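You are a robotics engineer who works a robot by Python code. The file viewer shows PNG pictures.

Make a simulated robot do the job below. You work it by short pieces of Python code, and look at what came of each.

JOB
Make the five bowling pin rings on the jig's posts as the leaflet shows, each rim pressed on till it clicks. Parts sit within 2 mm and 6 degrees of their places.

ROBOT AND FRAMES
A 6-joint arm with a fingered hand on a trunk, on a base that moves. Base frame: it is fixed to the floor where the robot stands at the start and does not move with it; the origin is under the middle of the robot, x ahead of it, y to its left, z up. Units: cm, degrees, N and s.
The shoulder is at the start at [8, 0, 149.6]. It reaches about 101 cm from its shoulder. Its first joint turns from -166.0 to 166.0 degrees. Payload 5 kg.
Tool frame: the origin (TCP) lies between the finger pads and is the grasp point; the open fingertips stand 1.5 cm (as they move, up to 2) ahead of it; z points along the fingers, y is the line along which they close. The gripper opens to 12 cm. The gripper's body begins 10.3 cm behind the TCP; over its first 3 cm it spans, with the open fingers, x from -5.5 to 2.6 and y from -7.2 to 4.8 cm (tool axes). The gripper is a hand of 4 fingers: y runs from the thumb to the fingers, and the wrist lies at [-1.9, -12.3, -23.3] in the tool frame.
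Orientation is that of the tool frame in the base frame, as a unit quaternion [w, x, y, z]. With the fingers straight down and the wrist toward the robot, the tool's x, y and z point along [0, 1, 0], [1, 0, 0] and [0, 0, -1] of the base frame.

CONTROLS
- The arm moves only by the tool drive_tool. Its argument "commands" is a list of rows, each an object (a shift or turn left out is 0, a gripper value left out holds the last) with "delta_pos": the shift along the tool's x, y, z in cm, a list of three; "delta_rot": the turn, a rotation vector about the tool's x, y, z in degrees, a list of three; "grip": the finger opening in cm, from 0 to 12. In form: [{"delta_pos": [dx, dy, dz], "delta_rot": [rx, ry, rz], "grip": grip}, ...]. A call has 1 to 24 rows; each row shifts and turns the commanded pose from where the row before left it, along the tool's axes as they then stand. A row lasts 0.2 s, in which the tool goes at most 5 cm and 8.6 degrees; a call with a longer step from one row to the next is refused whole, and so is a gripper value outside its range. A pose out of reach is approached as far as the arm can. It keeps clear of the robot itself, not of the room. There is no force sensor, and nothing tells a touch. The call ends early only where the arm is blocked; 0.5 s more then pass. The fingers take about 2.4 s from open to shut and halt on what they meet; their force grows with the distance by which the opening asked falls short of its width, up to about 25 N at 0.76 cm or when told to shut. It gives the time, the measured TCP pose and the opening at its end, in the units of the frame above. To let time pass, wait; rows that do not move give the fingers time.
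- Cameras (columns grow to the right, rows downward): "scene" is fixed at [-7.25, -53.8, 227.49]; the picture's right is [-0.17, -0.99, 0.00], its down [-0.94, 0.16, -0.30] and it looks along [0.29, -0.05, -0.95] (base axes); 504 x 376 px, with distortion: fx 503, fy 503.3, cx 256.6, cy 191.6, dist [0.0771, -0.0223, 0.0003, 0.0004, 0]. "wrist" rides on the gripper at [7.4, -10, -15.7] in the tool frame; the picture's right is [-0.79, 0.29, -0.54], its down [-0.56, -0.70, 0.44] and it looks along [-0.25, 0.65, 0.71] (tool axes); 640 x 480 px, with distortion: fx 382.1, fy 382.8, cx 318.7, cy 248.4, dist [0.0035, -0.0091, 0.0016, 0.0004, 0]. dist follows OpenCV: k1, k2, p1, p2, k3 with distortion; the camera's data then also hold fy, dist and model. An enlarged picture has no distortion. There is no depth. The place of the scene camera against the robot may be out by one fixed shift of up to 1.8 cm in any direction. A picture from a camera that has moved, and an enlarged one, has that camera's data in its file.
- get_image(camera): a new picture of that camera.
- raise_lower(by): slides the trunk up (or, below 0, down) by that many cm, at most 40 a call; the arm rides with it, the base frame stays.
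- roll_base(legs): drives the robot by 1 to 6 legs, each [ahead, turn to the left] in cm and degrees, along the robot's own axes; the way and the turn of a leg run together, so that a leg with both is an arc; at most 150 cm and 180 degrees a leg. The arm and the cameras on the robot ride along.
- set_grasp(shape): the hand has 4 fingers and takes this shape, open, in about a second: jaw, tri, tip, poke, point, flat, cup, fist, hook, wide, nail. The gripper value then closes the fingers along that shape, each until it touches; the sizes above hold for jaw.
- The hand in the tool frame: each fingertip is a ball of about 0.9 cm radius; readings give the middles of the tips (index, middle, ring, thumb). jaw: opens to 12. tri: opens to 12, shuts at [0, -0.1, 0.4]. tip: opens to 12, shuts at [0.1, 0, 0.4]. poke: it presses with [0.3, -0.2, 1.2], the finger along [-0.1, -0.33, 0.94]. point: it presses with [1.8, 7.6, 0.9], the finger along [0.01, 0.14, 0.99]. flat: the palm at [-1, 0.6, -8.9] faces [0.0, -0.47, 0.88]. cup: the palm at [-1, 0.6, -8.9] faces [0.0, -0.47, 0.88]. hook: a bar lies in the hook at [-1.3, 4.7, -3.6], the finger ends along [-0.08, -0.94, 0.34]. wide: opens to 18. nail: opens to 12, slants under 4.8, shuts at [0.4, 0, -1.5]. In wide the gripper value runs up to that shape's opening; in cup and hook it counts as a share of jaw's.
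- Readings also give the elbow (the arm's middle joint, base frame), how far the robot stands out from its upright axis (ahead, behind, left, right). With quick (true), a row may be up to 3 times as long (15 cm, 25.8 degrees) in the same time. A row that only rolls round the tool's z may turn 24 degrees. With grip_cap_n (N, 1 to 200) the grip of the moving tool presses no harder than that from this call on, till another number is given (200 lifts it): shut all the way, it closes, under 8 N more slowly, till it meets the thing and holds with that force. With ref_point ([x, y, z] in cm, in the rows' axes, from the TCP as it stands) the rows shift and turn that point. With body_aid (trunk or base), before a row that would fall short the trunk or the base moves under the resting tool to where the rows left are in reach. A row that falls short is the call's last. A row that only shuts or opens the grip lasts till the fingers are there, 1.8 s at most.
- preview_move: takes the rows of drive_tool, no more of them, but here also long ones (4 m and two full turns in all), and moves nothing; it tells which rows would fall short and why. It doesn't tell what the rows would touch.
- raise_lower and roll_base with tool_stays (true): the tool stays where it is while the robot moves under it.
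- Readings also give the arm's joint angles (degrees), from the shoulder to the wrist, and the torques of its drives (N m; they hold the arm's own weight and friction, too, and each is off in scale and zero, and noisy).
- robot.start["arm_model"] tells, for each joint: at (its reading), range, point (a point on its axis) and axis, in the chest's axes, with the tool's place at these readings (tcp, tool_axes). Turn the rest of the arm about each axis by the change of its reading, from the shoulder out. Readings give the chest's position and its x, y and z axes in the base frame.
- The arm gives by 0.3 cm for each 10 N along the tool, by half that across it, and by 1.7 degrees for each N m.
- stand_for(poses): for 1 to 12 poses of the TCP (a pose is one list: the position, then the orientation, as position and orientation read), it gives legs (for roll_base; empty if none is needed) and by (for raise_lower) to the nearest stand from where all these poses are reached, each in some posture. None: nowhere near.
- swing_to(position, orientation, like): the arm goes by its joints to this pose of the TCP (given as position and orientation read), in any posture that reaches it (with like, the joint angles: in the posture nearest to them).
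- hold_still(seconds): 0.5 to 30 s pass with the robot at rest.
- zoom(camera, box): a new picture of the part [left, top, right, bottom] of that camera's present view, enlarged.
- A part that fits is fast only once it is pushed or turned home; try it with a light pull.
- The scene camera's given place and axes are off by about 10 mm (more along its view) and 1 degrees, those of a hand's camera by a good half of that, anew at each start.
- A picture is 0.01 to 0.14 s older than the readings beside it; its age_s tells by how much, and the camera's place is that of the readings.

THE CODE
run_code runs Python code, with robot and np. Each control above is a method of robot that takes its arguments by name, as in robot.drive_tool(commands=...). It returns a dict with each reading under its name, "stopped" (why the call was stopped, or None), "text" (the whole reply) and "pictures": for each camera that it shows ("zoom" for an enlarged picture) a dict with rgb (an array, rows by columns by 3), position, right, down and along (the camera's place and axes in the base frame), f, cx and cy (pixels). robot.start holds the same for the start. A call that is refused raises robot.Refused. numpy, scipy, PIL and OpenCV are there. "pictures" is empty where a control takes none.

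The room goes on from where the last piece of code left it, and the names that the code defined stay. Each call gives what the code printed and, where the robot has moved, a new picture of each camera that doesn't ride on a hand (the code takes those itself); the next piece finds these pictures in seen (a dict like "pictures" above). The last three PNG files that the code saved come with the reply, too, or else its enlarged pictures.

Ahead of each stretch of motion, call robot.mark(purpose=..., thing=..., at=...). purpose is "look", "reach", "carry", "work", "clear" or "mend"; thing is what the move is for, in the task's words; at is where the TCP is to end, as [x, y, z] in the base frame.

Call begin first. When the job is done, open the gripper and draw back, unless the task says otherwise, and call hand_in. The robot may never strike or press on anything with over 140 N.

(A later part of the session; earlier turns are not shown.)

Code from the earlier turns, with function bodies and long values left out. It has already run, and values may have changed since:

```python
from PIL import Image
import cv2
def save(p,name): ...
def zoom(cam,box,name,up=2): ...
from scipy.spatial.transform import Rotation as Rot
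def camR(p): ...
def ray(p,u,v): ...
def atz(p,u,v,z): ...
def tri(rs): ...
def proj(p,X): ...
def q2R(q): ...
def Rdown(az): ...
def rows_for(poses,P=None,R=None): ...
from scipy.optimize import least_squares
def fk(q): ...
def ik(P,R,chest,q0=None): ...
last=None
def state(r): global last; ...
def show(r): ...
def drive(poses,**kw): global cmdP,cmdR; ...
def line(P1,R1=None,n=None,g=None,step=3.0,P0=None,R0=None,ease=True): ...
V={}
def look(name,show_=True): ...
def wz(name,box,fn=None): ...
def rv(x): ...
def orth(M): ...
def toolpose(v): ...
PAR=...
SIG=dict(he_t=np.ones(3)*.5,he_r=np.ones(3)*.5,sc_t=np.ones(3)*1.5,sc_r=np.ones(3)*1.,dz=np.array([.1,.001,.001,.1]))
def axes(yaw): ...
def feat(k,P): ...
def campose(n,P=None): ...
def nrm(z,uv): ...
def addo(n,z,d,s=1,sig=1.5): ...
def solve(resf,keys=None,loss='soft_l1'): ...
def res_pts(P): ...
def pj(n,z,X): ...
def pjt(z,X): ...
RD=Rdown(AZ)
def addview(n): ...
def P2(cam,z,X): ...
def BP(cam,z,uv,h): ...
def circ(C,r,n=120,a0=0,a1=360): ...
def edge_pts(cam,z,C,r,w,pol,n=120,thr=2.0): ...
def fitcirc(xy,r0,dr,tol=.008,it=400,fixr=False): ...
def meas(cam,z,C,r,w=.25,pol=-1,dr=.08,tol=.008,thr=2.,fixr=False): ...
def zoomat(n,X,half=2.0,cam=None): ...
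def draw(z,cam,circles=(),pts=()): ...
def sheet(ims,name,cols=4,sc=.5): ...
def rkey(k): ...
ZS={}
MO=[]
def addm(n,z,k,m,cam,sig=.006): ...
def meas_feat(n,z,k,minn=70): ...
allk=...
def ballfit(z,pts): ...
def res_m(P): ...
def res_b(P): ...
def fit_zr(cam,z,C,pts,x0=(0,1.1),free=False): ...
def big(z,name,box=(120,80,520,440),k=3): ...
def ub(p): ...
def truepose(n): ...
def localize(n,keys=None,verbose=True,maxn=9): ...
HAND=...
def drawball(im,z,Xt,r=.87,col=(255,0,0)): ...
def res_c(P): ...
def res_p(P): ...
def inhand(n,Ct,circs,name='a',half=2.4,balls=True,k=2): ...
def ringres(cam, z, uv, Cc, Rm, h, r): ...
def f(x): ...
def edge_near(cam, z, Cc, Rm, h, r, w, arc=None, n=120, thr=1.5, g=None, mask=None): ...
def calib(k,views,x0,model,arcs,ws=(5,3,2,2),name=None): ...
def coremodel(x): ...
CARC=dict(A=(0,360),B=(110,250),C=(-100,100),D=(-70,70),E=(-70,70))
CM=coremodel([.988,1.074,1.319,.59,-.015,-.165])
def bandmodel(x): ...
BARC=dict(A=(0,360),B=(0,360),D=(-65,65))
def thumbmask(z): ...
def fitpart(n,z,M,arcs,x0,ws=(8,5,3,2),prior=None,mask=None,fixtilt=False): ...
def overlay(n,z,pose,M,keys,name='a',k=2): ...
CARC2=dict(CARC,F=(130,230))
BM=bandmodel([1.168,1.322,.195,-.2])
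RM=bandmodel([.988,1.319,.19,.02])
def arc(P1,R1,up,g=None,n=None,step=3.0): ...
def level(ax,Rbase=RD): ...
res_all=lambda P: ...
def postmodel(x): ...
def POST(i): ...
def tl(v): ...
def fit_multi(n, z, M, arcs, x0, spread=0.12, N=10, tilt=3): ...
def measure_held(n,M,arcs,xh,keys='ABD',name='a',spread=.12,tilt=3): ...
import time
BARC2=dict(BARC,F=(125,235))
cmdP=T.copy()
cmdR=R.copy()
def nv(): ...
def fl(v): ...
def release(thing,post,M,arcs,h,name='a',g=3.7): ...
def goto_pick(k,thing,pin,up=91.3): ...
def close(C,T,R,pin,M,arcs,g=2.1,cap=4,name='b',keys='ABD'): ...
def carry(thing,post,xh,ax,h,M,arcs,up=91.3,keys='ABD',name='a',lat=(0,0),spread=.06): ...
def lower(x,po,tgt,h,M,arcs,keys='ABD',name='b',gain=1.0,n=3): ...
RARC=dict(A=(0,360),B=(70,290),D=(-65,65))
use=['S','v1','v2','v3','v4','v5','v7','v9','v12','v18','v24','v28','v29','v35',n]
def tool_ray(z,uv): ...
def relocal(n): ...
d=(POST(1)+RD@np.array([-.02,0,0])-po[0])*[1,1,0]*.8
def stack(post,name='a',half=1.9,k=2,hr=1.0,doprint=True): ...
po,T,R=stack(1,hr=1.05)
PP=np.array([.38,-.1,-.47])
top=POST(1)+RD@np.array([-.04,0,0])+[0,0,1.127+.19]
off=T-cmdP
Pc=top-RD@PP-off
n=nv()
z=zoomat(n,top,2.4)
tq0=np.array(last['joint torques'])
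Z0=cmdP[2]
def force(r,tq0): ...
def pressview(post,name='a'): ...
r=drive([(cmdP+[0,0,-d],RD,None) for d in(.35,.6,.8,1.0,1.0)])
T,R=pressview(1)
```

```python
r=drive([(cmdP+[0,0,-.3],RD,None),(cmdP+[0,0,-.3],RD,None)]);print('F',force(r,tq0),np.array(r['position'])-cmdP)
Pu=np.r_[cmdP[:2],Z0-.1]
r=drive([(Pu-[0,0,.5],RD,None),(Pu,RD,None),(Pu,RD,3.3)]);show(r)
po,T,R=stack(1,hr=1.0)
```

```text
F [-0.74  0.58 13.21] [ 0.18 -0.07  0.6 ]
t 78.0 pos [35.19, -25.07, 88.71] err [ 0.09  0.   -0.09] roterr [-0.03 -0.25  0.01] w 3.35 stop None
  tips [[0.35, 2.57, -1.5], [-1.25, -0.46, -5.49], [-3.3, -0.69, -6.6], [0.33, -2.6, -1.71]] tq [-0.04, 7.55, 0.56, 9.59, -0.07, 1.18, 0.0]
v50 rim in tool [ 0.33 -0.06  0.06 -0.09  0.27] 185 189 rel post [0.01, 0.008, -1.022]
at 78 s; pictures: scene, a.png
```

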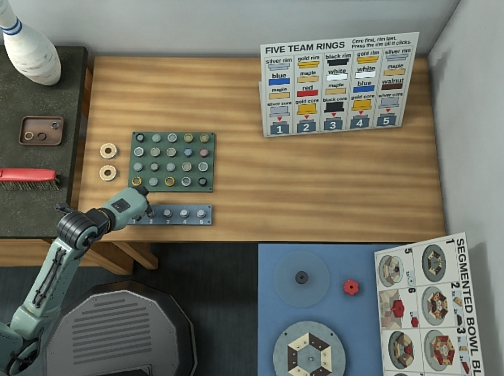

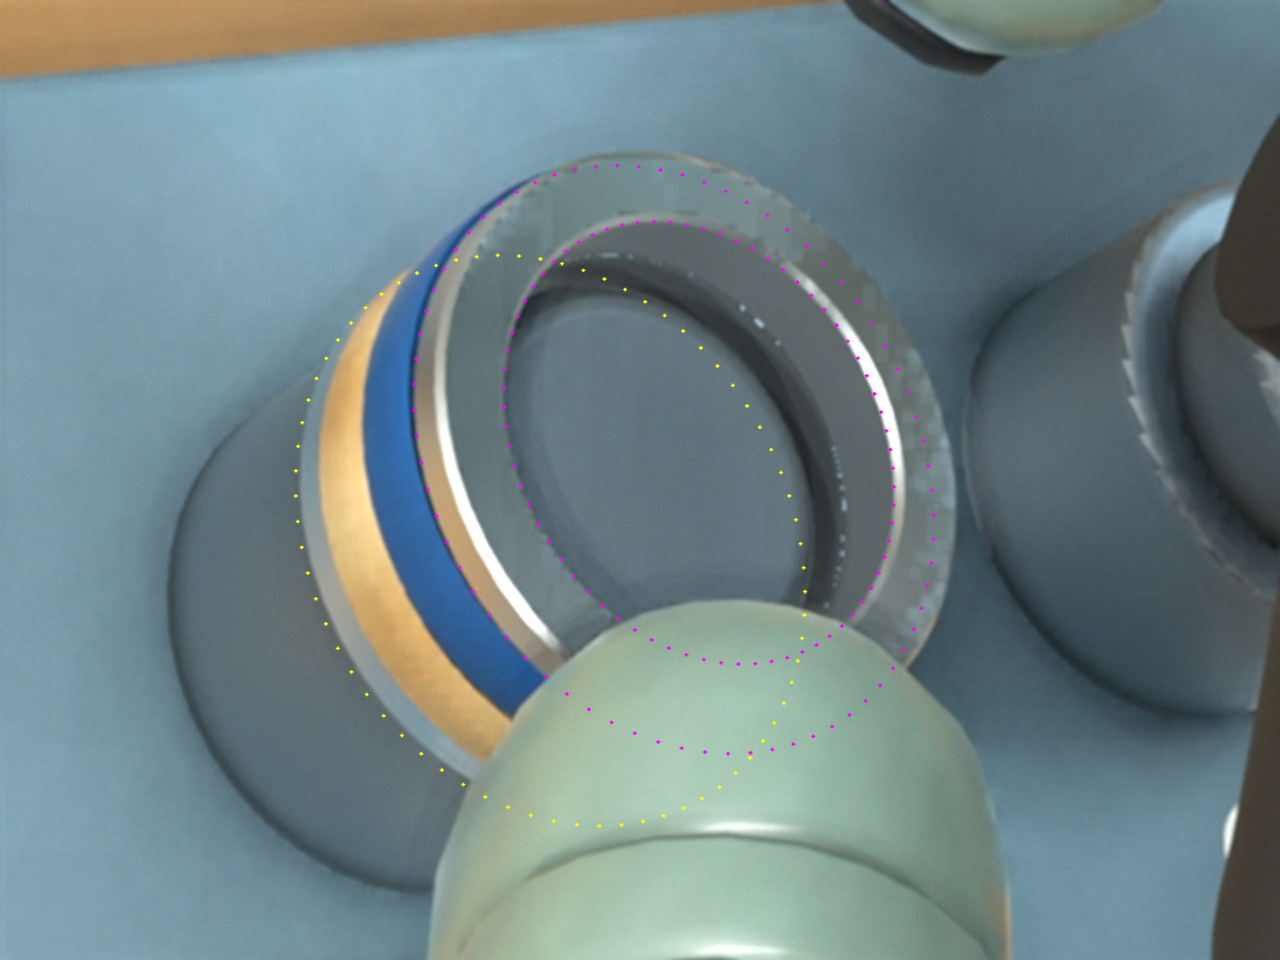

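```python
def coreh(n,z,post,h0=0.):
    T,R=truepose(n);best=None
    for h in (0,.1,.2,.3,.4):
        x0=np.r_[R.T@(POST(post)+[0,0,.2+h]-T),0,0]
        x,i,m,p=fitpart(n,z,dict(D=(-.185,1.319),C=(-.0,1.319)),dict(D=(-75,35),C=(-75,35)),x0,ws=(4,2),prior=(x0,np.array([.01,.01,.3,.1,.1])))
        if best is None or i>best[1]: best=(p[0][2]-POST(post)[2]-.2,i,m)
    return best
robot.mark(purpose='work',thing='silver rim',at=fl(cmdP-[0,0,.65]))
d=po[0]-R@np.array([.37,-.25,-.62])-T
r=drive([(cmdP+d*.6,RD,None),(cmdP+d,RD,None),(cmdP+d,RD,0.0)],grip_cap_n=4);show(r)
Zg=cmdP[2]
r=drive([(cmdP+[0,0,.2],RD,None),(cmdP+[0,0,.4],RD,None)]);show(r)
po,T,R=stack(1,hr=1.3)
n=list(V)[-1];print('core lift',coreh(n,V[n]['zh'],1))
```

```text
t 80.2 pos [35.13, -25.29, 88.05] err [-0.06 -0.04 -0.07] roterr [-0.14 -0.29  0.01] w 1.73 stop None
  tips [[0.55, 1.68, -1.42], [-1.16, -0.38, -6.16], [-3.3, -0.8, -7.05], [0.33, -2.11, -1.67]] tq [-0.7, 7.49, 0.93, 8.87, 0.2, 0.79, 0.03]
t 81.1 pos [35.33, -25.29, 88.36] err [ 0.14 -0.04 -0.16] roterr [-0.03 -0.25  0.01] w 1.65 stop None
  tips [[0.56, 1.61, -1.34], [-1.15, -0.31, -6.5], [-3.28, -0.69, -7.32], [0.33, -2.11, -1.67]] tq [-0.52, 7.54, 0.56, 9.12, 0.13, 0.97, 0.01]
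v51 rim in tool [ 0.51 -0.25 -0.54  1.75 -1.8 ] 162 171 rel post [0.052, -0.012, -1.286]
core lift (np.float64(0.2083121594079273), 66, 72)
at 81 s; pictures: scene, a.png
```

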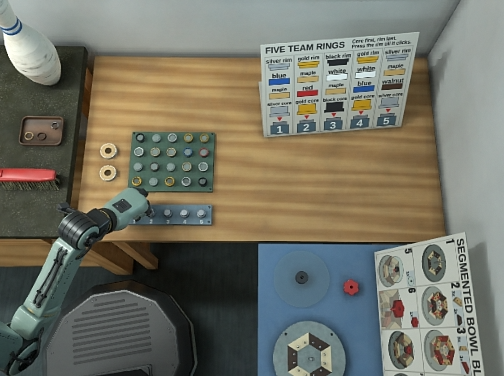

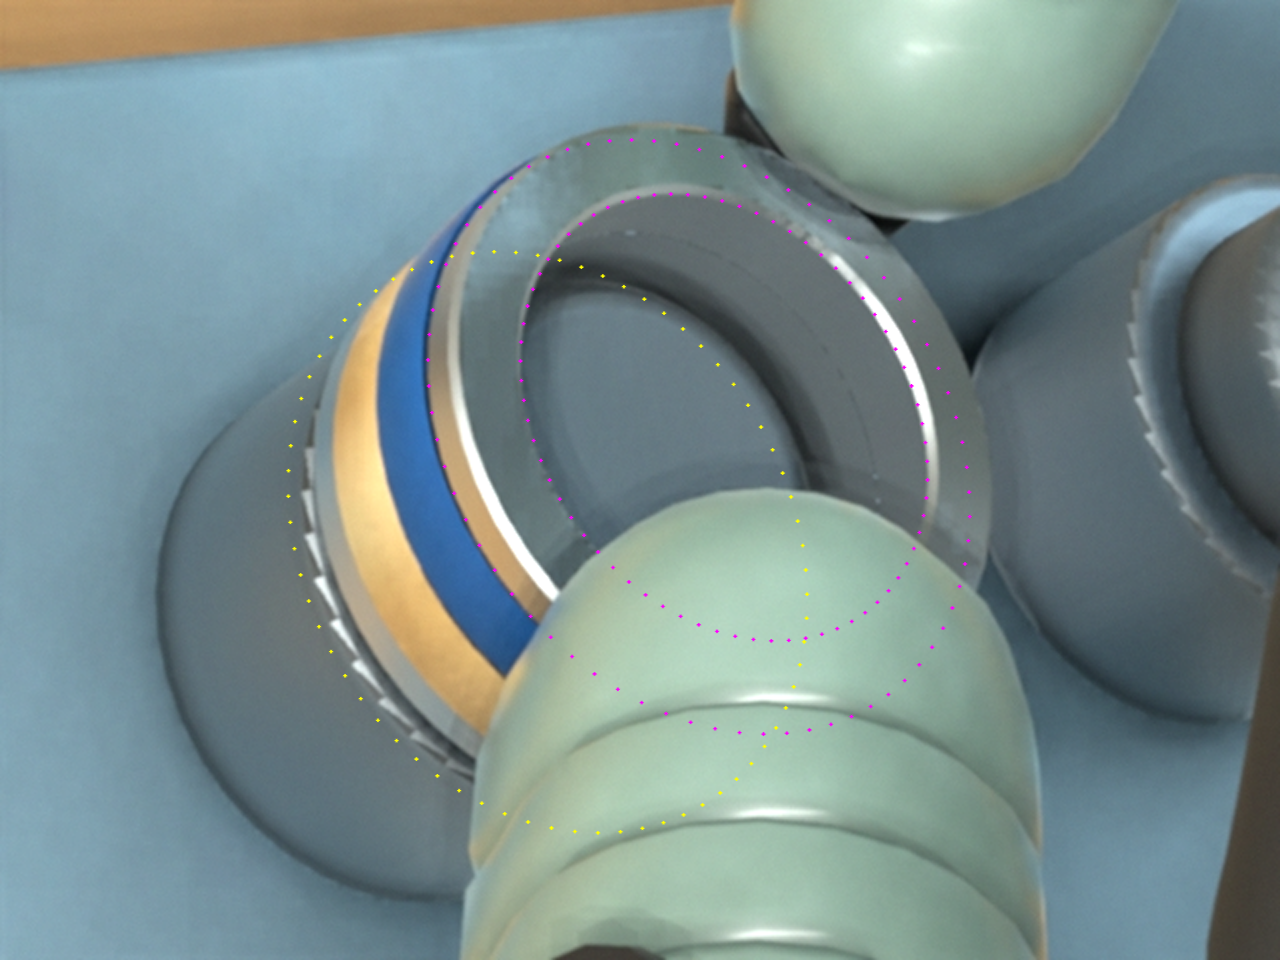

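```python
r=drive([(np.r_[cmdP[:2],Zg+.15],RD,None),(np.r_[cmdP[:2],Zg],RD,None)])
robot.mark(purpose='clear',thing='ring 1',at=fl(cmdP+[0,0,2]))
r=drive([(cmdP,RD,3.4)]);show(r)
po,T,R=stack(1,hr=1.0,k=1.5)
CPIN=[.38,-.15,-.28]
OFF=np.array([.07,-.03,-.12])
def goto_pick(k,thing,pin,up=None,hov=1.2):
    C=feat(k,PAR);pin=np.array(pin)
    up=up or (91.3 if last['shape']=='tip' else 90.0)
    robot.mark(purpose='reach',thing=thing,at=fl(C-RD@pin))
    r=drive(arc(C+[0,0,hov]-RD@pin-OFF,RD,up))
    n=nv();look(n,False);T,R=localize(n);print('  hover: peg in tool',R.T@(C-T),r['text'].count('out of reach'))
    assert np.linalg.norm(R.T@(C-T)-pin-[0,0,hov])<.5
    d=C-R@pin-T
    r=drive(line(cmdP+d,n=2))
    n=nv();look(n,False);T,R=localize(n);print('  down: peg in tool',R.T@(C-T),'tq',r['joint torques'])
    return C,T,R
C,T,R=goto_pick((3,0),'gold core',CPIN)
z=zoomat(list(V)[-1],C,3);Image.fromarray(cv2.resize(np.clip(z['rgb']*1.5,0,255).astype(np.uint8),None,fx=1.5,fy=1.5,interpolation=cv2.INTER_CUBIC)).save('b.png')
```

```text
t 83.5 pos [35.28, -25.31, 87.98] err [ 0.09 -0.06 -0.14] roterr [-0.03 -0.25  0.01] w 3.44 stop None
  tips [[0.34, 2.65, -1.38], [-1.17, -0.36, -5.56], [-3.26, -0.73, -6.63], [0.22, -2.85, -1.65]] tq [-0.58, 8.19, 1.33, 9.48, -0.05, 1.12, 0.01]
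v52 rim in tool [ 0.47 -0.19 -0.55 -0.12  0.15] 214 221 rel post [-0.007, -0.019, -0.979]
v53 9 feats rms 0.69 true-cmd [ 0.11  0.06 -0.02] rot vs RD [ 0.21 -0.38 -0.08] true-read [0.08 0.01 0.02]
  hover: peg in tool [ 0.29 -0.1   1.02] 0
v54 4 feats rms 0.68 true-cmd [0.02 0.05 0.06] rot vs RD [ 0.04 -0.32 -0.04] true-read [-0.03 -0.03  0.  ]
  down: peg in tool [ 0.46 -0.1  -0.2 ] tq [-0.19, 12.62, 0.79, 9.29, -0.25, 1.19, 0.12]
at 86 s; pictures: scene, a.png, b.png
```

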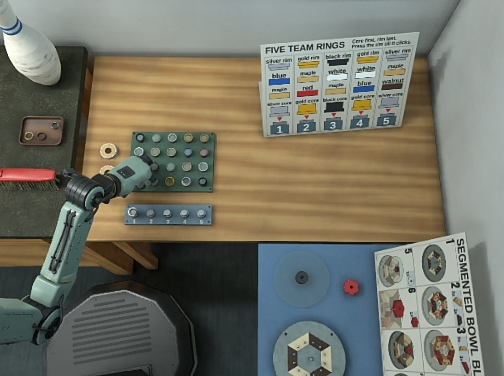

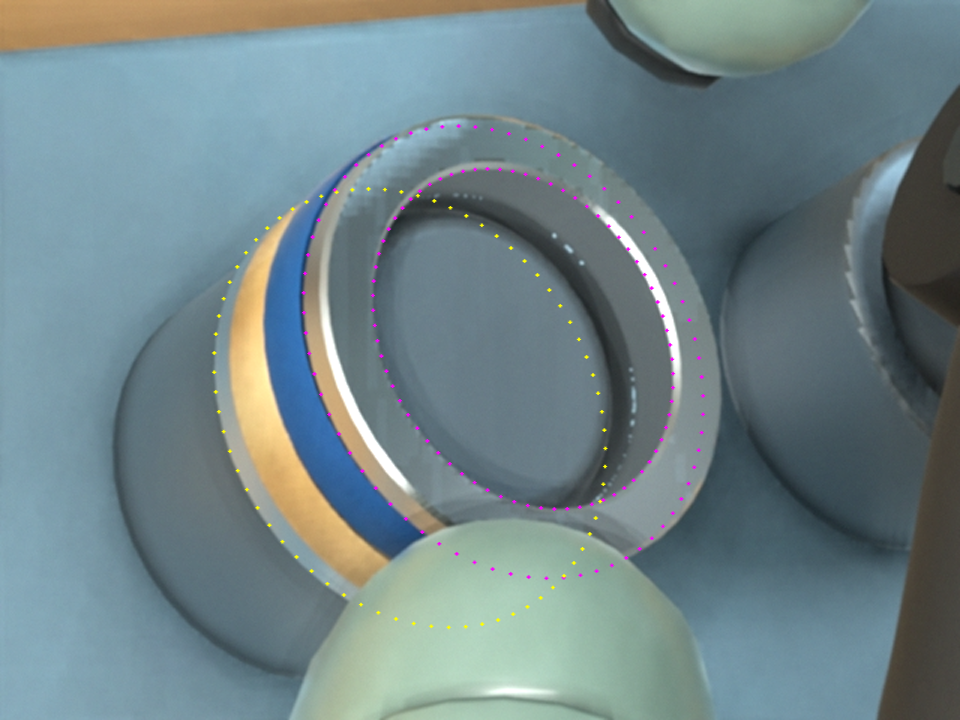

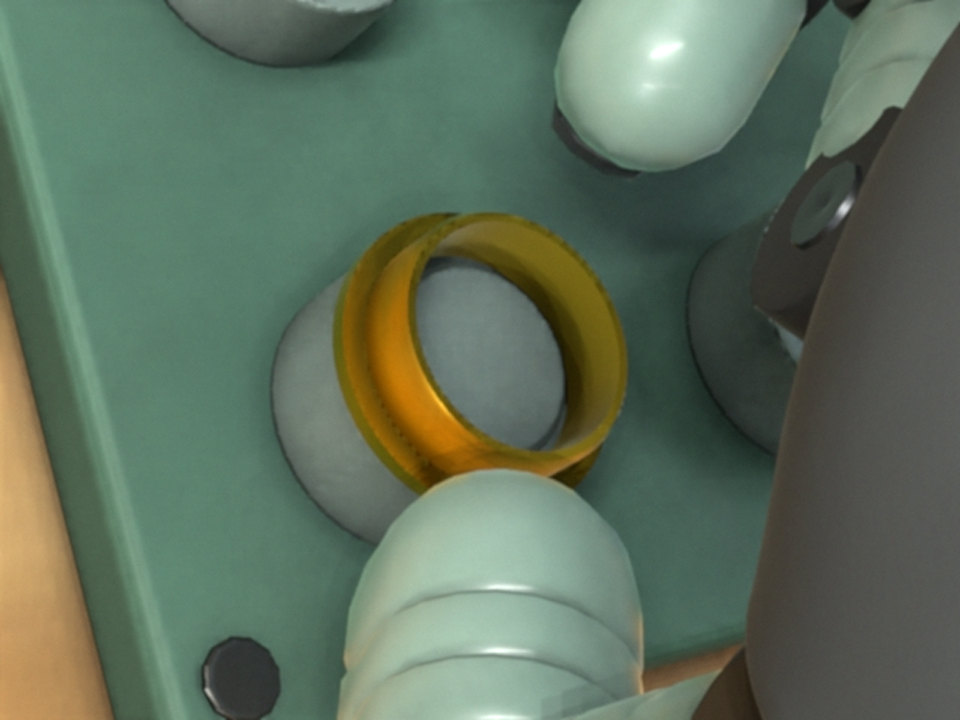

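```python
def basemodel(x): return dict(B=(x[1],x[0]))
def calib_base(k,views,x0,C):
    x=np.array(x0,float)
    for w in (5,3,2):
        D=[(campose(n),z,edge_near(campose(n),z,C,np.eye(3),x[1],x[0],w,(-60,60))) for n,z in views]
        s=least_squares(lambda x:np.concatenate([ringres(c,z,e,C,np.eye(3),x[1],x[0]) for c,z,e in D if len(e)]),x,loss='cauchy',f_scale=.7);x=s.x
    return np.round(x,3).tolist(),np.median(np.abs(s.fun)).round(2)
for k in [(0,0),(1,0),(1,1),(2,0),(2,1),(3,0)]:
    vs=[(n,z) for (n,kk),z in ZS.items() if kk==k and n in use and z is not None]
    print(k,len(vs),calib_base(k,vs,[1.245,-1.4],feat(k,PAR)))
for i in (4,5):
    vs=[(n,z) for (n,kk),z in ZS.items() if kk==('p',i) and n in use and z is not None]
    print(i,len(vs),calib_base(k,vs,[1.245,-1.37],POST(i)))
```

```text
(0, 0) 10 ([1.248, -1.405], np.float64(0.3))
(1, 0) 12 ([1.249, -1.4], np.float64(0.31))
(1, 1) 10 ([1.248, -1.399], np.float64(0.22))
(2, 0) 11 ([1.25, -1.399], np.float64(0.27))
(2, 1) 10 ([1.249, -1.397], np.float64(0.17))
(3, 0) 8 ([1.213, -1.422], np.float64(0.45))
4 5 ([1.241, -1.385], np.float64(0.33))
5 5 ([1.245, -1.381], np.float64(0.45))
at 86 s; pictures: none, as the robot has not moved
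```

```python
localize1=localize
HANDN=np.array([[640,120],[470,100],[430,122],[385,165],[350,205],[320,250],[325,275],[355,275],[345,320],[295,325],[275,410],[300,430],[390,440],[430,420],[530,305],[640,430]],np.float32)
def localize(n,keys=None,verbose=True):
    addview(n);SIG['t_'+n]=np.ones(3)*.07;cam=campose(n);cnt=[];feet=[]
    hand=HAND if last['shape']=='tip' else HANDN
    p=dict(V[n]['p']);p['position']=cam[0];p['right'],p['down'],p['along']=cam[1].T
    def vis(X,mg=6):
        uv=proj(p,X)[0]
        return ((X-cam[0])@cam[1])[2]>5 and 12<uv[0]<628 and 12<uv[1]<468 and cv2.pointPolygonTest(hand,(float(uv[0]),float(uv[1])),True)<-mg
    for k in allk:
        ispost=(not isinstance(k,str)) and k[0]=='p'
        X=POST(k[1]) if ispost else feat(k,PAR)
        if isinstance(k,str):
            if vis(X) and meas_feat(n,zoomat(n,X),k,75): cnt.append(k)
            continue
        dc=(cam[0]-X)*[1,1,0];dc/=np.linalg.norm(dc);F=X+dc*1.25-[0,0,1.4]
        if not(vis(F,4) or vis(X)): continue
        z=zoomat(n,X-[0,0,.6])
        if z is None: continue
        if not ispost and vis(X) and k not in EMPTY and meas_feat(n,z,k,75): cnt.append(k)
        if vis(F,4) and np.linalg.norm((cam[0]-X)[:2])>5: feet.append((z,X,(-1.383,1.243) if ispost else (-1.4,1.249)))
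    obs=[o for o in MO if o[0]==n];D=[]
    def rf(P):
        c0=campose(n,P);o=[np.zeros(0)]
        for nn,k,xy,rr,sg in obs:
            c=(feat(k,P)-c0[0])@c0[1];o.append((c[:2]/c[2]-xy)/sg)
        for z,X,hr,e in D:
            rs=ringres(c0,z,e,X,np.eye(3),*hr);o.append(np.sign(rs)*np.sqrt(np.log1p((rs/.8)**2))*.35)
        return np.concatenate(o)
    if cnt: solve(rf,['t_'+n,'r_'+n])
    for w in ((4,2.5) if len(cnt)>2 else (12,6,3)):
        c0=campose(n);D[:]=[(z,X,hr,edge_near(c0,z,X,np.eye(3),*hr,w,(-55,55),n=60)) for z,X,hr in feet];D[:]=[d for d in D if len(d[3])>5]
        solve(rf,['t_'+n,'r_'+n])
    T,R=truepose(n)
    if verbose: print(n,len(cnt),'marks',len(D),'feet rms',round(float(np.sqrt(np.mean(rf(PAR)**2))),2),'true-cmd',T-V[n]['cP'],'rot',np.degrees(Rot.from_matrix(RD.T@R).as_rotvec()),'true-read',PAR['t_'+n])
    return T,R
EMPTY={(3,1),(2,0),(2,2),(0,1)}
t0=time.time();n=nv();look(n,False);T,R=localize(n);print(R.T@(C-T),time.time()-t0)
def close(C,T,R,pin,M,arcs,g=2.1,cap=4,name='b',keys='ABD'):
    d=C-R@np.array(pin)-T;P1=cmdP+d*(np.abs(d)>.05)
    rows=[(P1,RD,None)] if np.abs(P1-cmdP).max()>0 else []
    r=drive(rows+[(P1,RD,g)],grip_cap_n=cap);show(r)
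    n=nv();look(n,False);T,R=localize(n,verbose=False)
    z=zoomat(n,C,1.75);V[n]['zh']=z
    x,i,m,po=fit_multi(n,z,M,arcs,np.r_[R.T@(C-T),0,0],.06,tilt=2)
    print('  closed: part in tool',x,i,m,'part-peg',tl(po[0]-C));overlay(n,z,po,M,keys,name=name,k=1.5)
    return x,R.T@po[1][:,2]
EMPTY.add((3,0))
xh,ax=close(C,T,R,CPIN,CM,CARC,g=0.,cap=5,keys='ACD',name='a')
robot.mark(purpose='carry',thing='gold core',at=fl(POST(2)+[0,0,0]))
r=drive(line(cmdP+[0,0,.8],n=2));show(r)
x,i,m,po,T,R=measure_held(nv(),CM,CARC2,xh,keys='ACD',name='b',spread=.1,tilt=3);print(x,i,m,tl(po[0]-C))
```

```text
v55 6 marks 11 feet rms 0.21 true-cmd [0.02 0.05 0.05] rot [-0.02 -0.27 -0.03] true-read [-0.03 -0.04 -0.01]
[ 0.46 -0.1  -0.21] 21.55164647102356
t 87.7 pos [44.7, -26.86, 87.11] err [ 0.01 -0.06  0.01] roterr [-0.03 -0.25  0.01] w 1.24 stop None
  tips [[0.45, 1.43, -1.4], [-1.12, -0.41, -6.07], [-3.33, -0.74, -7.1], [0.31, -1.96, -1.64]] tq [-0.84, 10.96, 1.12, 9.03, -0.06, 0.65, -0.02]
  closed: part in tool [ 0.45 -0.35 -0.34 -0.01 -0.23] 207 231 part-peg [0.034, -0.122, -0.019]
t 88.4 pos [44.77, -26.66, 87.78] err [ 0.08  0.14 -0.12] roterr [-0.14 -0.29  0.01] w 1.2 stop None
  tips [[0.45, 1.43, -1.4], [-1.12, -0.32, -6.75], [-3.21, -0.62, -7.63], [0.31, -1.96, -1.64]] tq [-0.28, 13.05, 0.43, 8.92, -0.31, 1.05, -0.13]
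[ 0.43 -0.38 -0.3   1.54 -5.47] 224 245 [0.094, -0.226, -0.718]
at 88 s; pictures: scene, a.png, b.png
```

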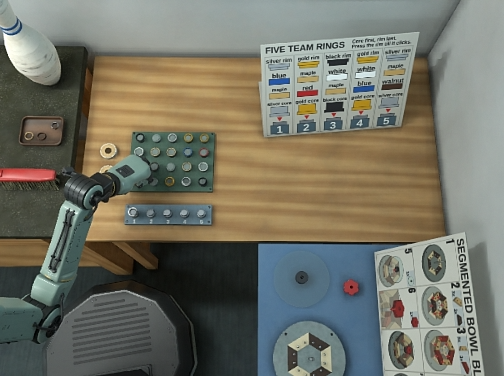

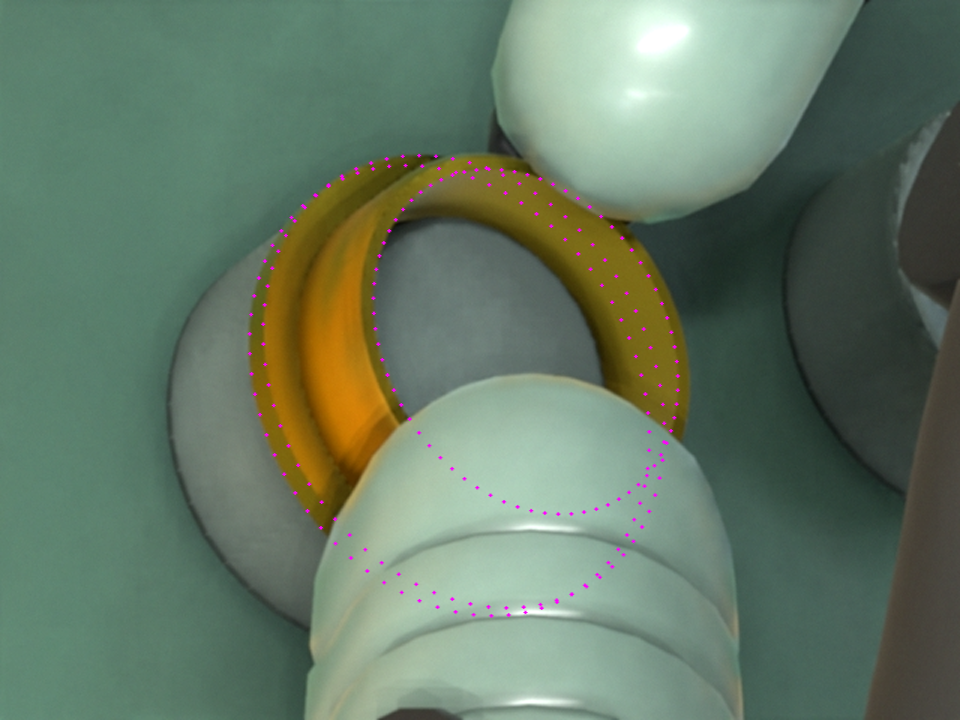

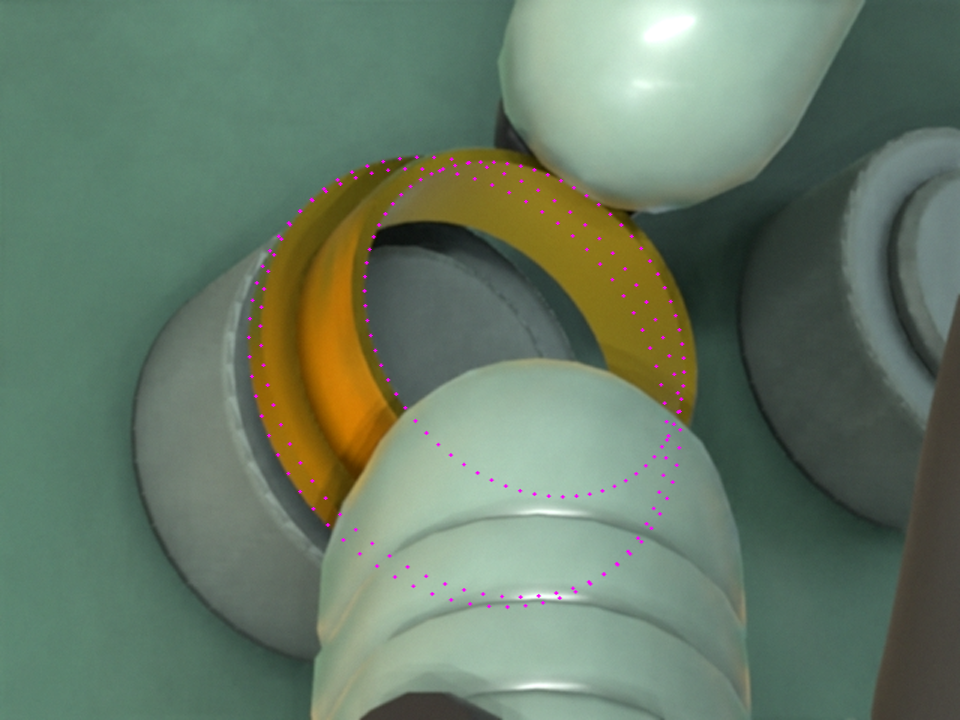

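```python
xh=x;ax=R.T@po[1][:,2]
x,po,tgt,q=carry('gold core',2,xh,ax,1.15,CM,CARC,up=90.0,keys='ACD')
```

```text
t 90.0 pos [34.42, -30.13, 88.29] err [-0.13 -0.07 -0.26] roterr [-0.31 -0.41  0.17] w 1.2 stop None
  tips [[0.45, 1.43, -1.4], [-1.12, -0.32, -6.75], [-3.21, -0.62, -7.63], [0.31, -1.96, -1.64]] tq [-0.12, 9.67, 0.49, 9.48, 0.25, 1.2, 0.0]
  hover: in tool [ 0.41 -0.36 -0.27 -0.51 -0.91] 205 232 rel target [-0.075, 0.049, -0.967] true-cmd [ 0.02 -0.13 -0.24]
at 90 s; pictures: scene, a.png
```

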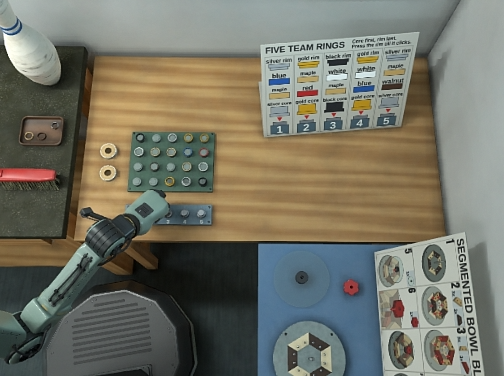

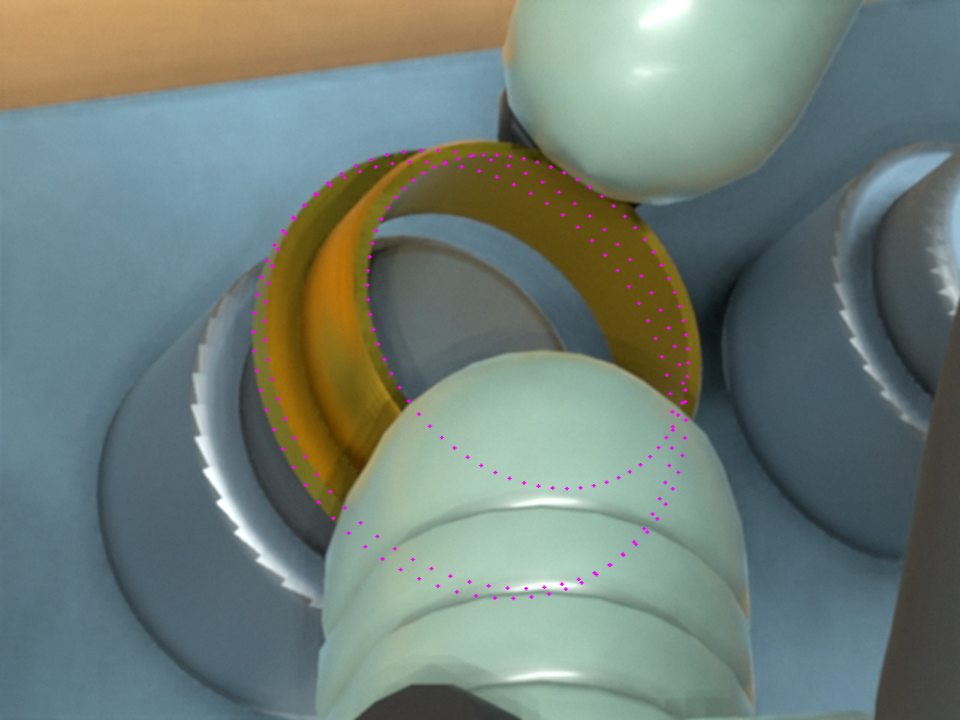

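```python
x,po=lower(x,po,tgt,.74,CM,CARC,keys='ACD',n=2,name='a')
```

```text
lowered: in tool [ 0.41 -0.36 -0.27 -0.47 -1.04] 205 231 rel target [0.058, -0.083, -0.835] w 1.2 tq [-0.97, 8.48, 1.05, 9.14, 0.31, 1.41, 0.13]
at 91 s; pictures: scene, a.png
```

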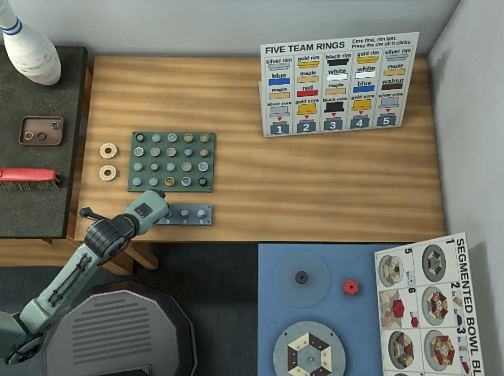

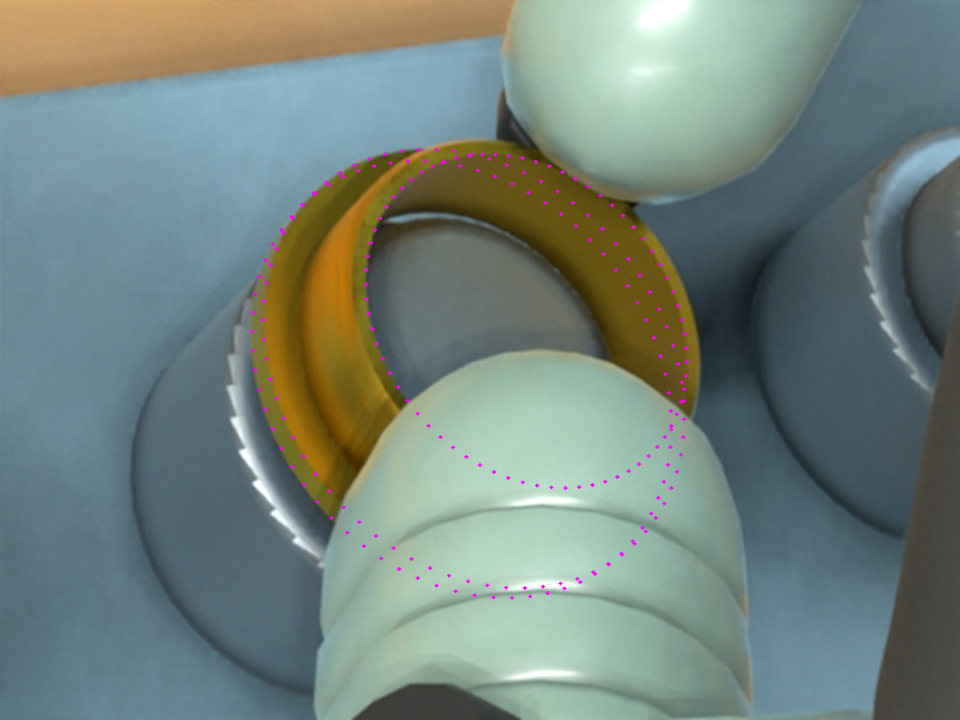

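```python
x,po=lower(x,po,tgt,.68,CM,CARC,keys='ACD',n=2,name='a',gain=.65)
```

```text
lowered: in tool [ 0.42 -0.37 -0.29  0.6  -0.44] 196 228 rel target [-0.005, 0.051, -0.762] w 1.2 tq [-0.45, 10.25, 1.07, 9.49, 0.28, 1.31, 0.04]
at 91 s; pictures: scene, a.png
```

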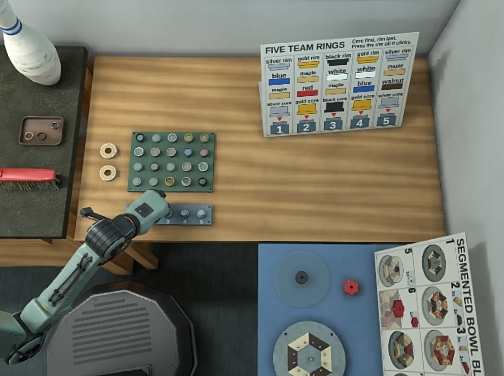

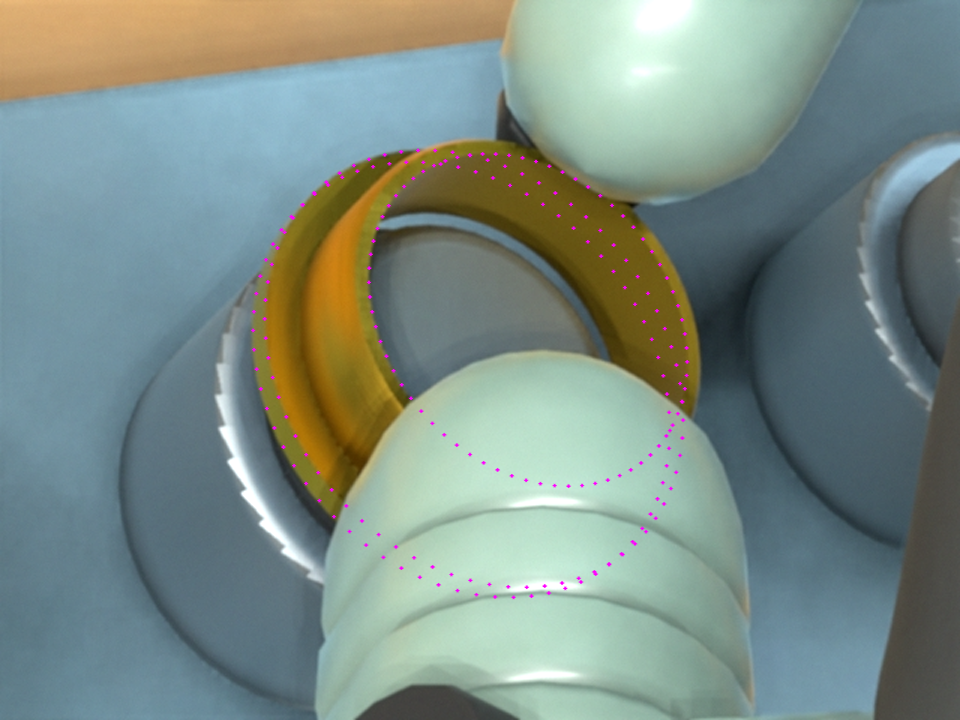

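```python
x,po=lower(x,po,tgt,.25,CM,CARC,keys='ACD',n=3,name='a',gain=.5)
```

```text
lowered: in tool [ 0.39 -0.37 -0.24  0.38 -3.37] 193 221 rel target [0.006, 0.003, -0.251] w 1.18 tq [-0.27, 8.55, 0.65, 9.05, 0.37, 1.08, 0.13]
at 92 s; pictures: scene, a.png
```

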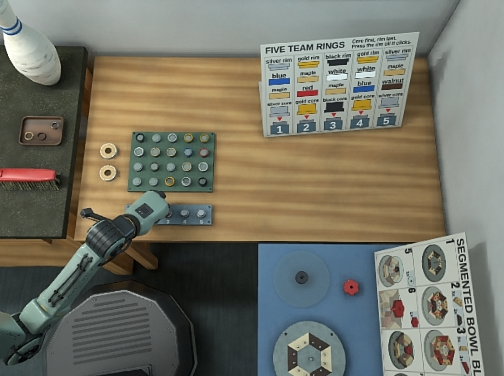

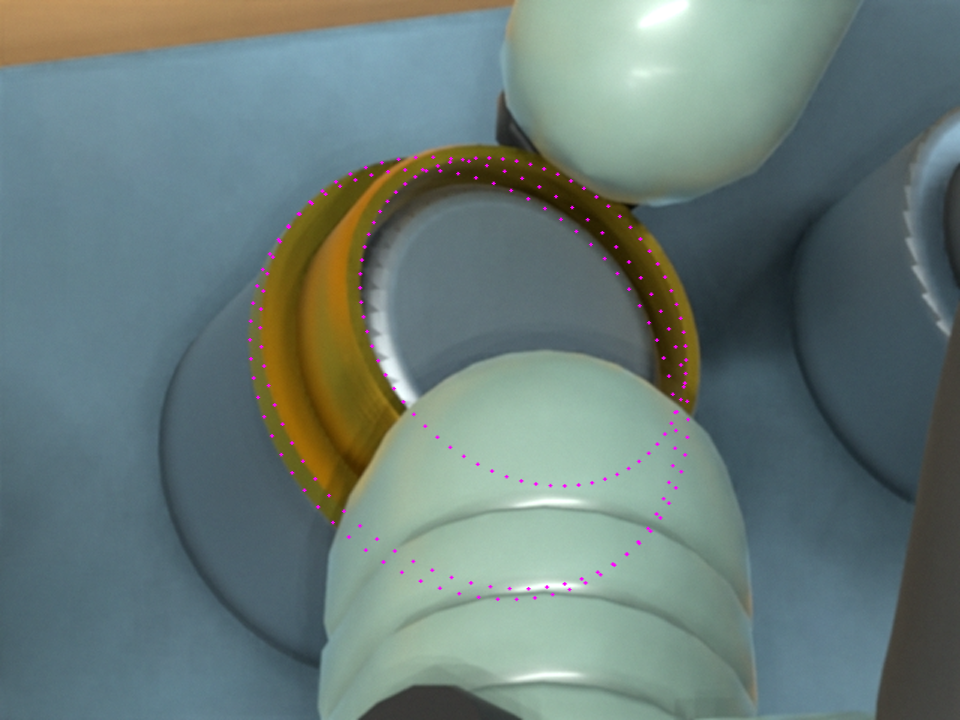

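```python
def release(thing,post,M,arcs,h,name='a',g=3.4):
    robot.mark(purpose='clear',thing=thing,at=fl(cmdP+[0,0,2]))
    r=drive([(cmdP,cmdR,g)])
    n=nv();look(n,False);T,R=localize(n,verbose=False)
    z=zoomat(n,POST(post)+[0,0,h],1.9)
    x,i,m,po=fit_multi(n,z,M,arcs,np.r_[R.T@(POST(post)+[0,0,h]-T),0,0],.05,tilt=1.5)
    print('released',thing,'w',r['width'],'tilt',x[3:],i,m,'rel post',tl(po[0]-POST(post)),'want h',h)
    overlay(n,z,po,M,'AD',name=name,k=1.5)
    assert abs(po[0][2]-POST(post)[2]-h)<.12 and np.abs(x[3:]).max()<2.5,'not seated'
    return po
po=release('gold core',2,CM,CARC,.2);LAT=(RD.T@(po[0]-POST(2)))[:2]
BPIN=[.4,-.2,-.58]
C,T,R=goto_pick((1,4),'red band',BPIN);EMPTY.add((1,4))
xh,ax=close(C,T,R,BPIN,BM,BARC,g=0.,cap=5,name='b')
robot.mark(purpose='carry',thing='red band',at=fl(POST(2)+[0,0,0]))
r=drive(line(cmdP+[0,0,.8],n=2));show(r)
x,i,m,po,T,R=measure_held(nv(),BM,BARC2,xh,name='c',spread=.1,tilt=3);print(x,i,m,tl(po[0]-C))
```

```text
released gold core w 3.43 tilt [-0.01  0.14] 248 252 rel post [0.019, 0.031, -0.158] want h 0.2
v63 7 marks 6 feet rms 0.2 true-cmd [0.16 0.02 0.06] rot [ 0.02 -0.04 -0.  ] true-read [ 0.1   0.   -0.03]
  hover: peg in tool [ 0.3  -0.21  0.8 ] 0
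v64 7 marks 6 feet rms 0.19 true-cmd [ 0.13 -0.04  0.02] rot [-0.02 -0.01  0.01] true-read [0.04 0.06 0.02]
  down: peg in tool [ 0.46 -0.23 -0.62] tq [-0.5, 22.03, 0.71, 9.6, 0.08, 1.11, 0.02]
t 98.5 pos [50.62, -47.17, 86.83] err [0.08 0.02 0.03] roterr [-0.07 -0.15  0.01] w 1.84 stop None
  tips [[0.48, 1.79, -1.46], [-1.08, -0.44, -6.22], [-3.24, -0.83, -7.12], [0.3, -2.04, -1.58]] tq [-0.31, 22.83, -0.18, 9.65, 0.13, 1.02, 0.08]
  closed: part in tool [ 0.38 -0.18 -0.58 -0.26 -0.33] 179 191 part-peg [0.02, -0.064, 0.036]
t 99.4 pos [50.55, -47.22, 87.54] err [ 0.01 -0.03 -0.06] roterr [-0.07 -0.15  0.01] w 1.81 stop None
  tips [[0.45, 1.75, -1.41], [-1.04, -0.2, -6.65], [-3.27, -0.7, -7.61], [0.3, -2.04, -1.58]] tq [-0.57, 23.62, 1.25, 9.48, 0.07, 0.97, 0.01]
[ 0.37 -0.17 -0.55  0.06 -1.5 ] 209 220 [-0.007, -0.039, -0.687]
at 99 s; pictures: scene, a.png, b.png, c.png
```

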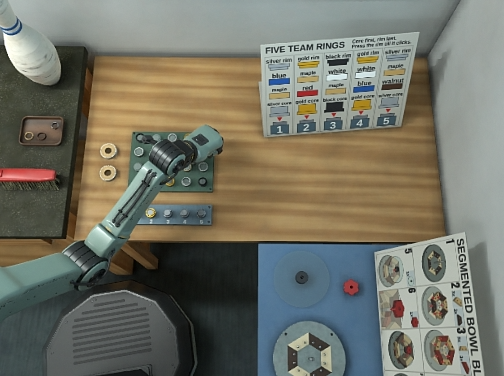

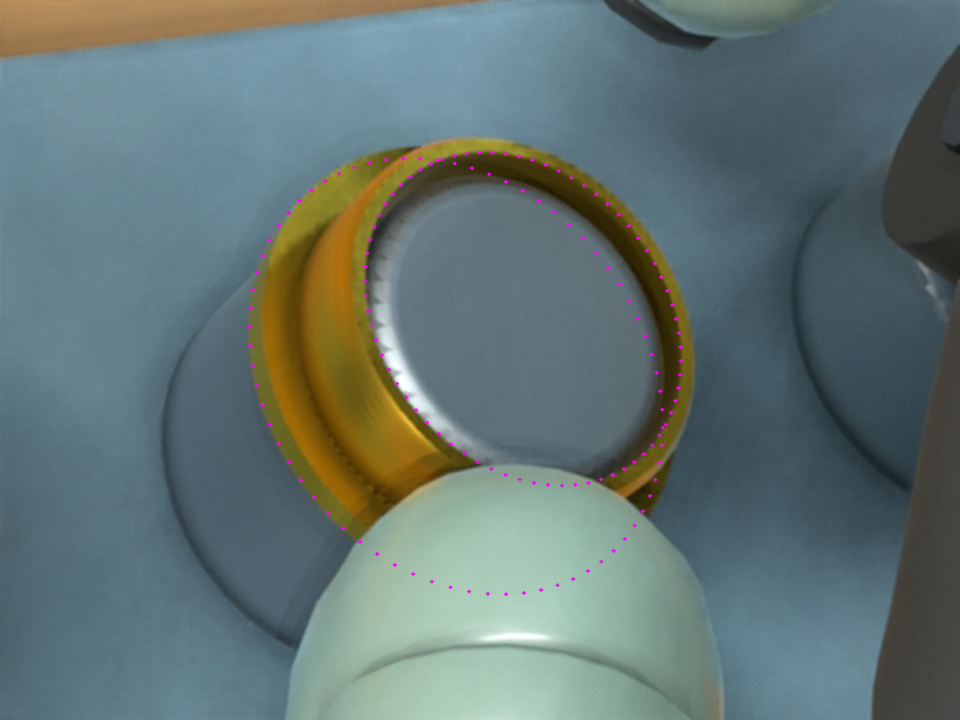

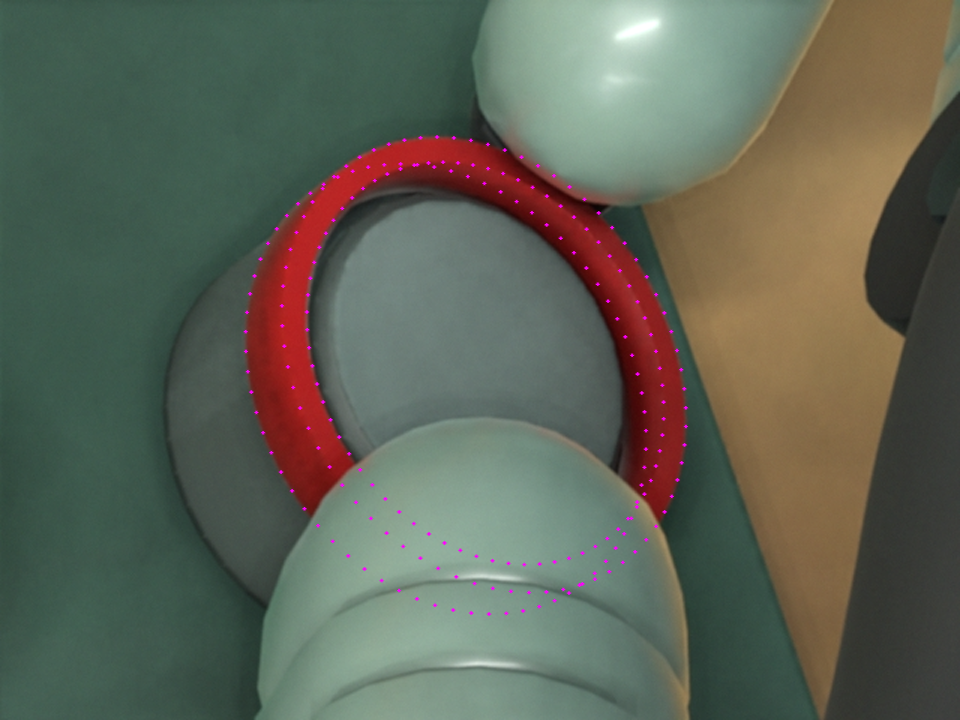

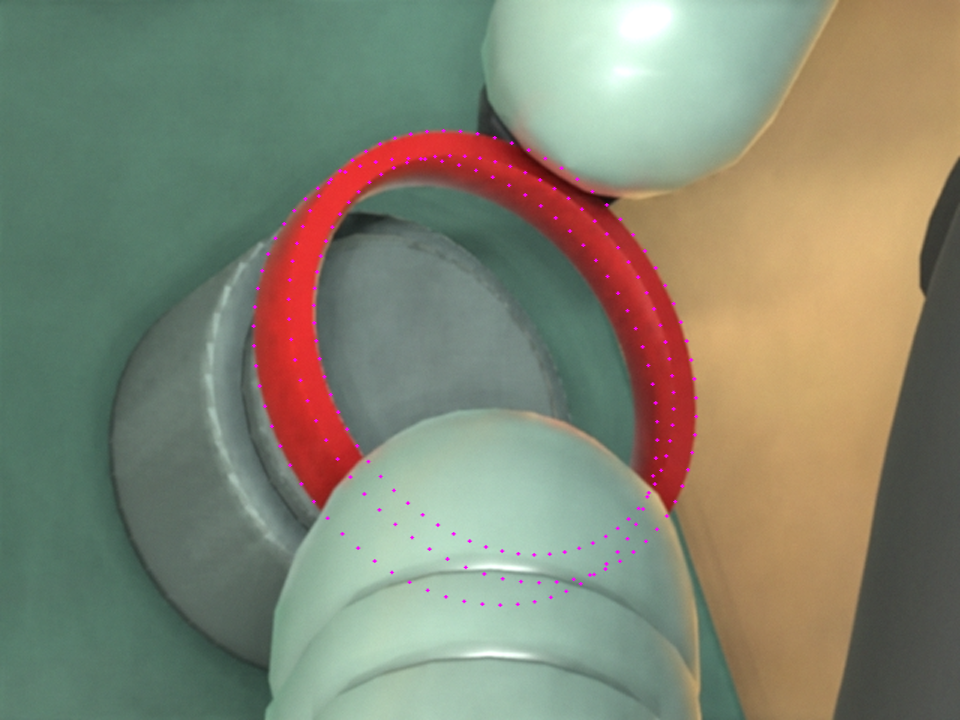

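```python
def insert(x,po,tgt,hm,hend,tol,M,arcs,keys='ABD',name='b'):
    # hm: height of the part's reference when its lower edge is at the mouth
    x0=x.copy()
    for it in range(3):
        off=np.linalg.norm((po[0]-tgt)[:2]);h=po[0][2]-tgt[2]
        if off<tol: break
        x,po=lower(x,po,tgt,min(h,hm+.04),M,arcs,keys=keys,n=1 if h<hm+.15 else 2,name=name,gain=.75 if off>.12 else .6)
        assert np.abs(x[:3]-x0[:3]).max()<.15 and np.abs(x[3:]).max()<5,'shifted in hand'
    assert np.linalg.norm((po[0]-tgt)[:2])<tol*1.3,'not centred'
    h=po[0][2]-tgt[2]
    x,po=lower(x,po,tgt,hend,M,arcs,keys=keys,n=3 if h-hend>.45 else 2,name=name,gain=.5)
    return x,po
xh=x;ax=R.T@po[1][:,2]
x,po,tgt,q=carry('red band',2,xh,ax,1.3,BM,BARC,up=89.8,lat=LAT*.6)
assert q>.8 and np.abs(x[:3]-xh[:3]).max()<.15
x,po=insert(x,po,tgt,.99,.45,.075,BM,BARC)
```

```text
t 101.7 pos [34.58, -29.78, 88.32] err [ 0.1   0.05 -0.23] roterr [ 0.25 -0.3   0.12] w 1.81 stop None
  tips [[0.45, 1.75, -1.41], [-1.14, -0.39, -6.74], [-3.27, -0.7, -7.61], [0.3, -2.04, -1.58]] tq [-0.19, 9.97, 1.13, 8.39, 0.19, 1.07, 0.02]
  hover: in tool [ 0.4  -0.23 -0.61  0.17 -0.18] 168 185 rel target [0.086, -0.043, -1.35] true-cmd [ 0.08 -0.07 -0.18]
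  lowered: in tool [ 0.38 -0.19 -0.56  0.31 -0.67] 178 194 rel target [0.009, 0.036, -1.037] w 1.81 tq [-0.18, 8.77, 0.62, 9.24, 0.08, 1.25, 0.09]
  lowered: in tool [ 0.36 -0.27 -0.53 -0.21 -0.62] 159 210 rel target [-0.004, -0.113, -0.471] w 1.67 tq [-0.36, 9.08, 0.72, 8.82, 0.12, 0.95, -0.03]
at 103 s; pictures: scene, a.png, b.png
```

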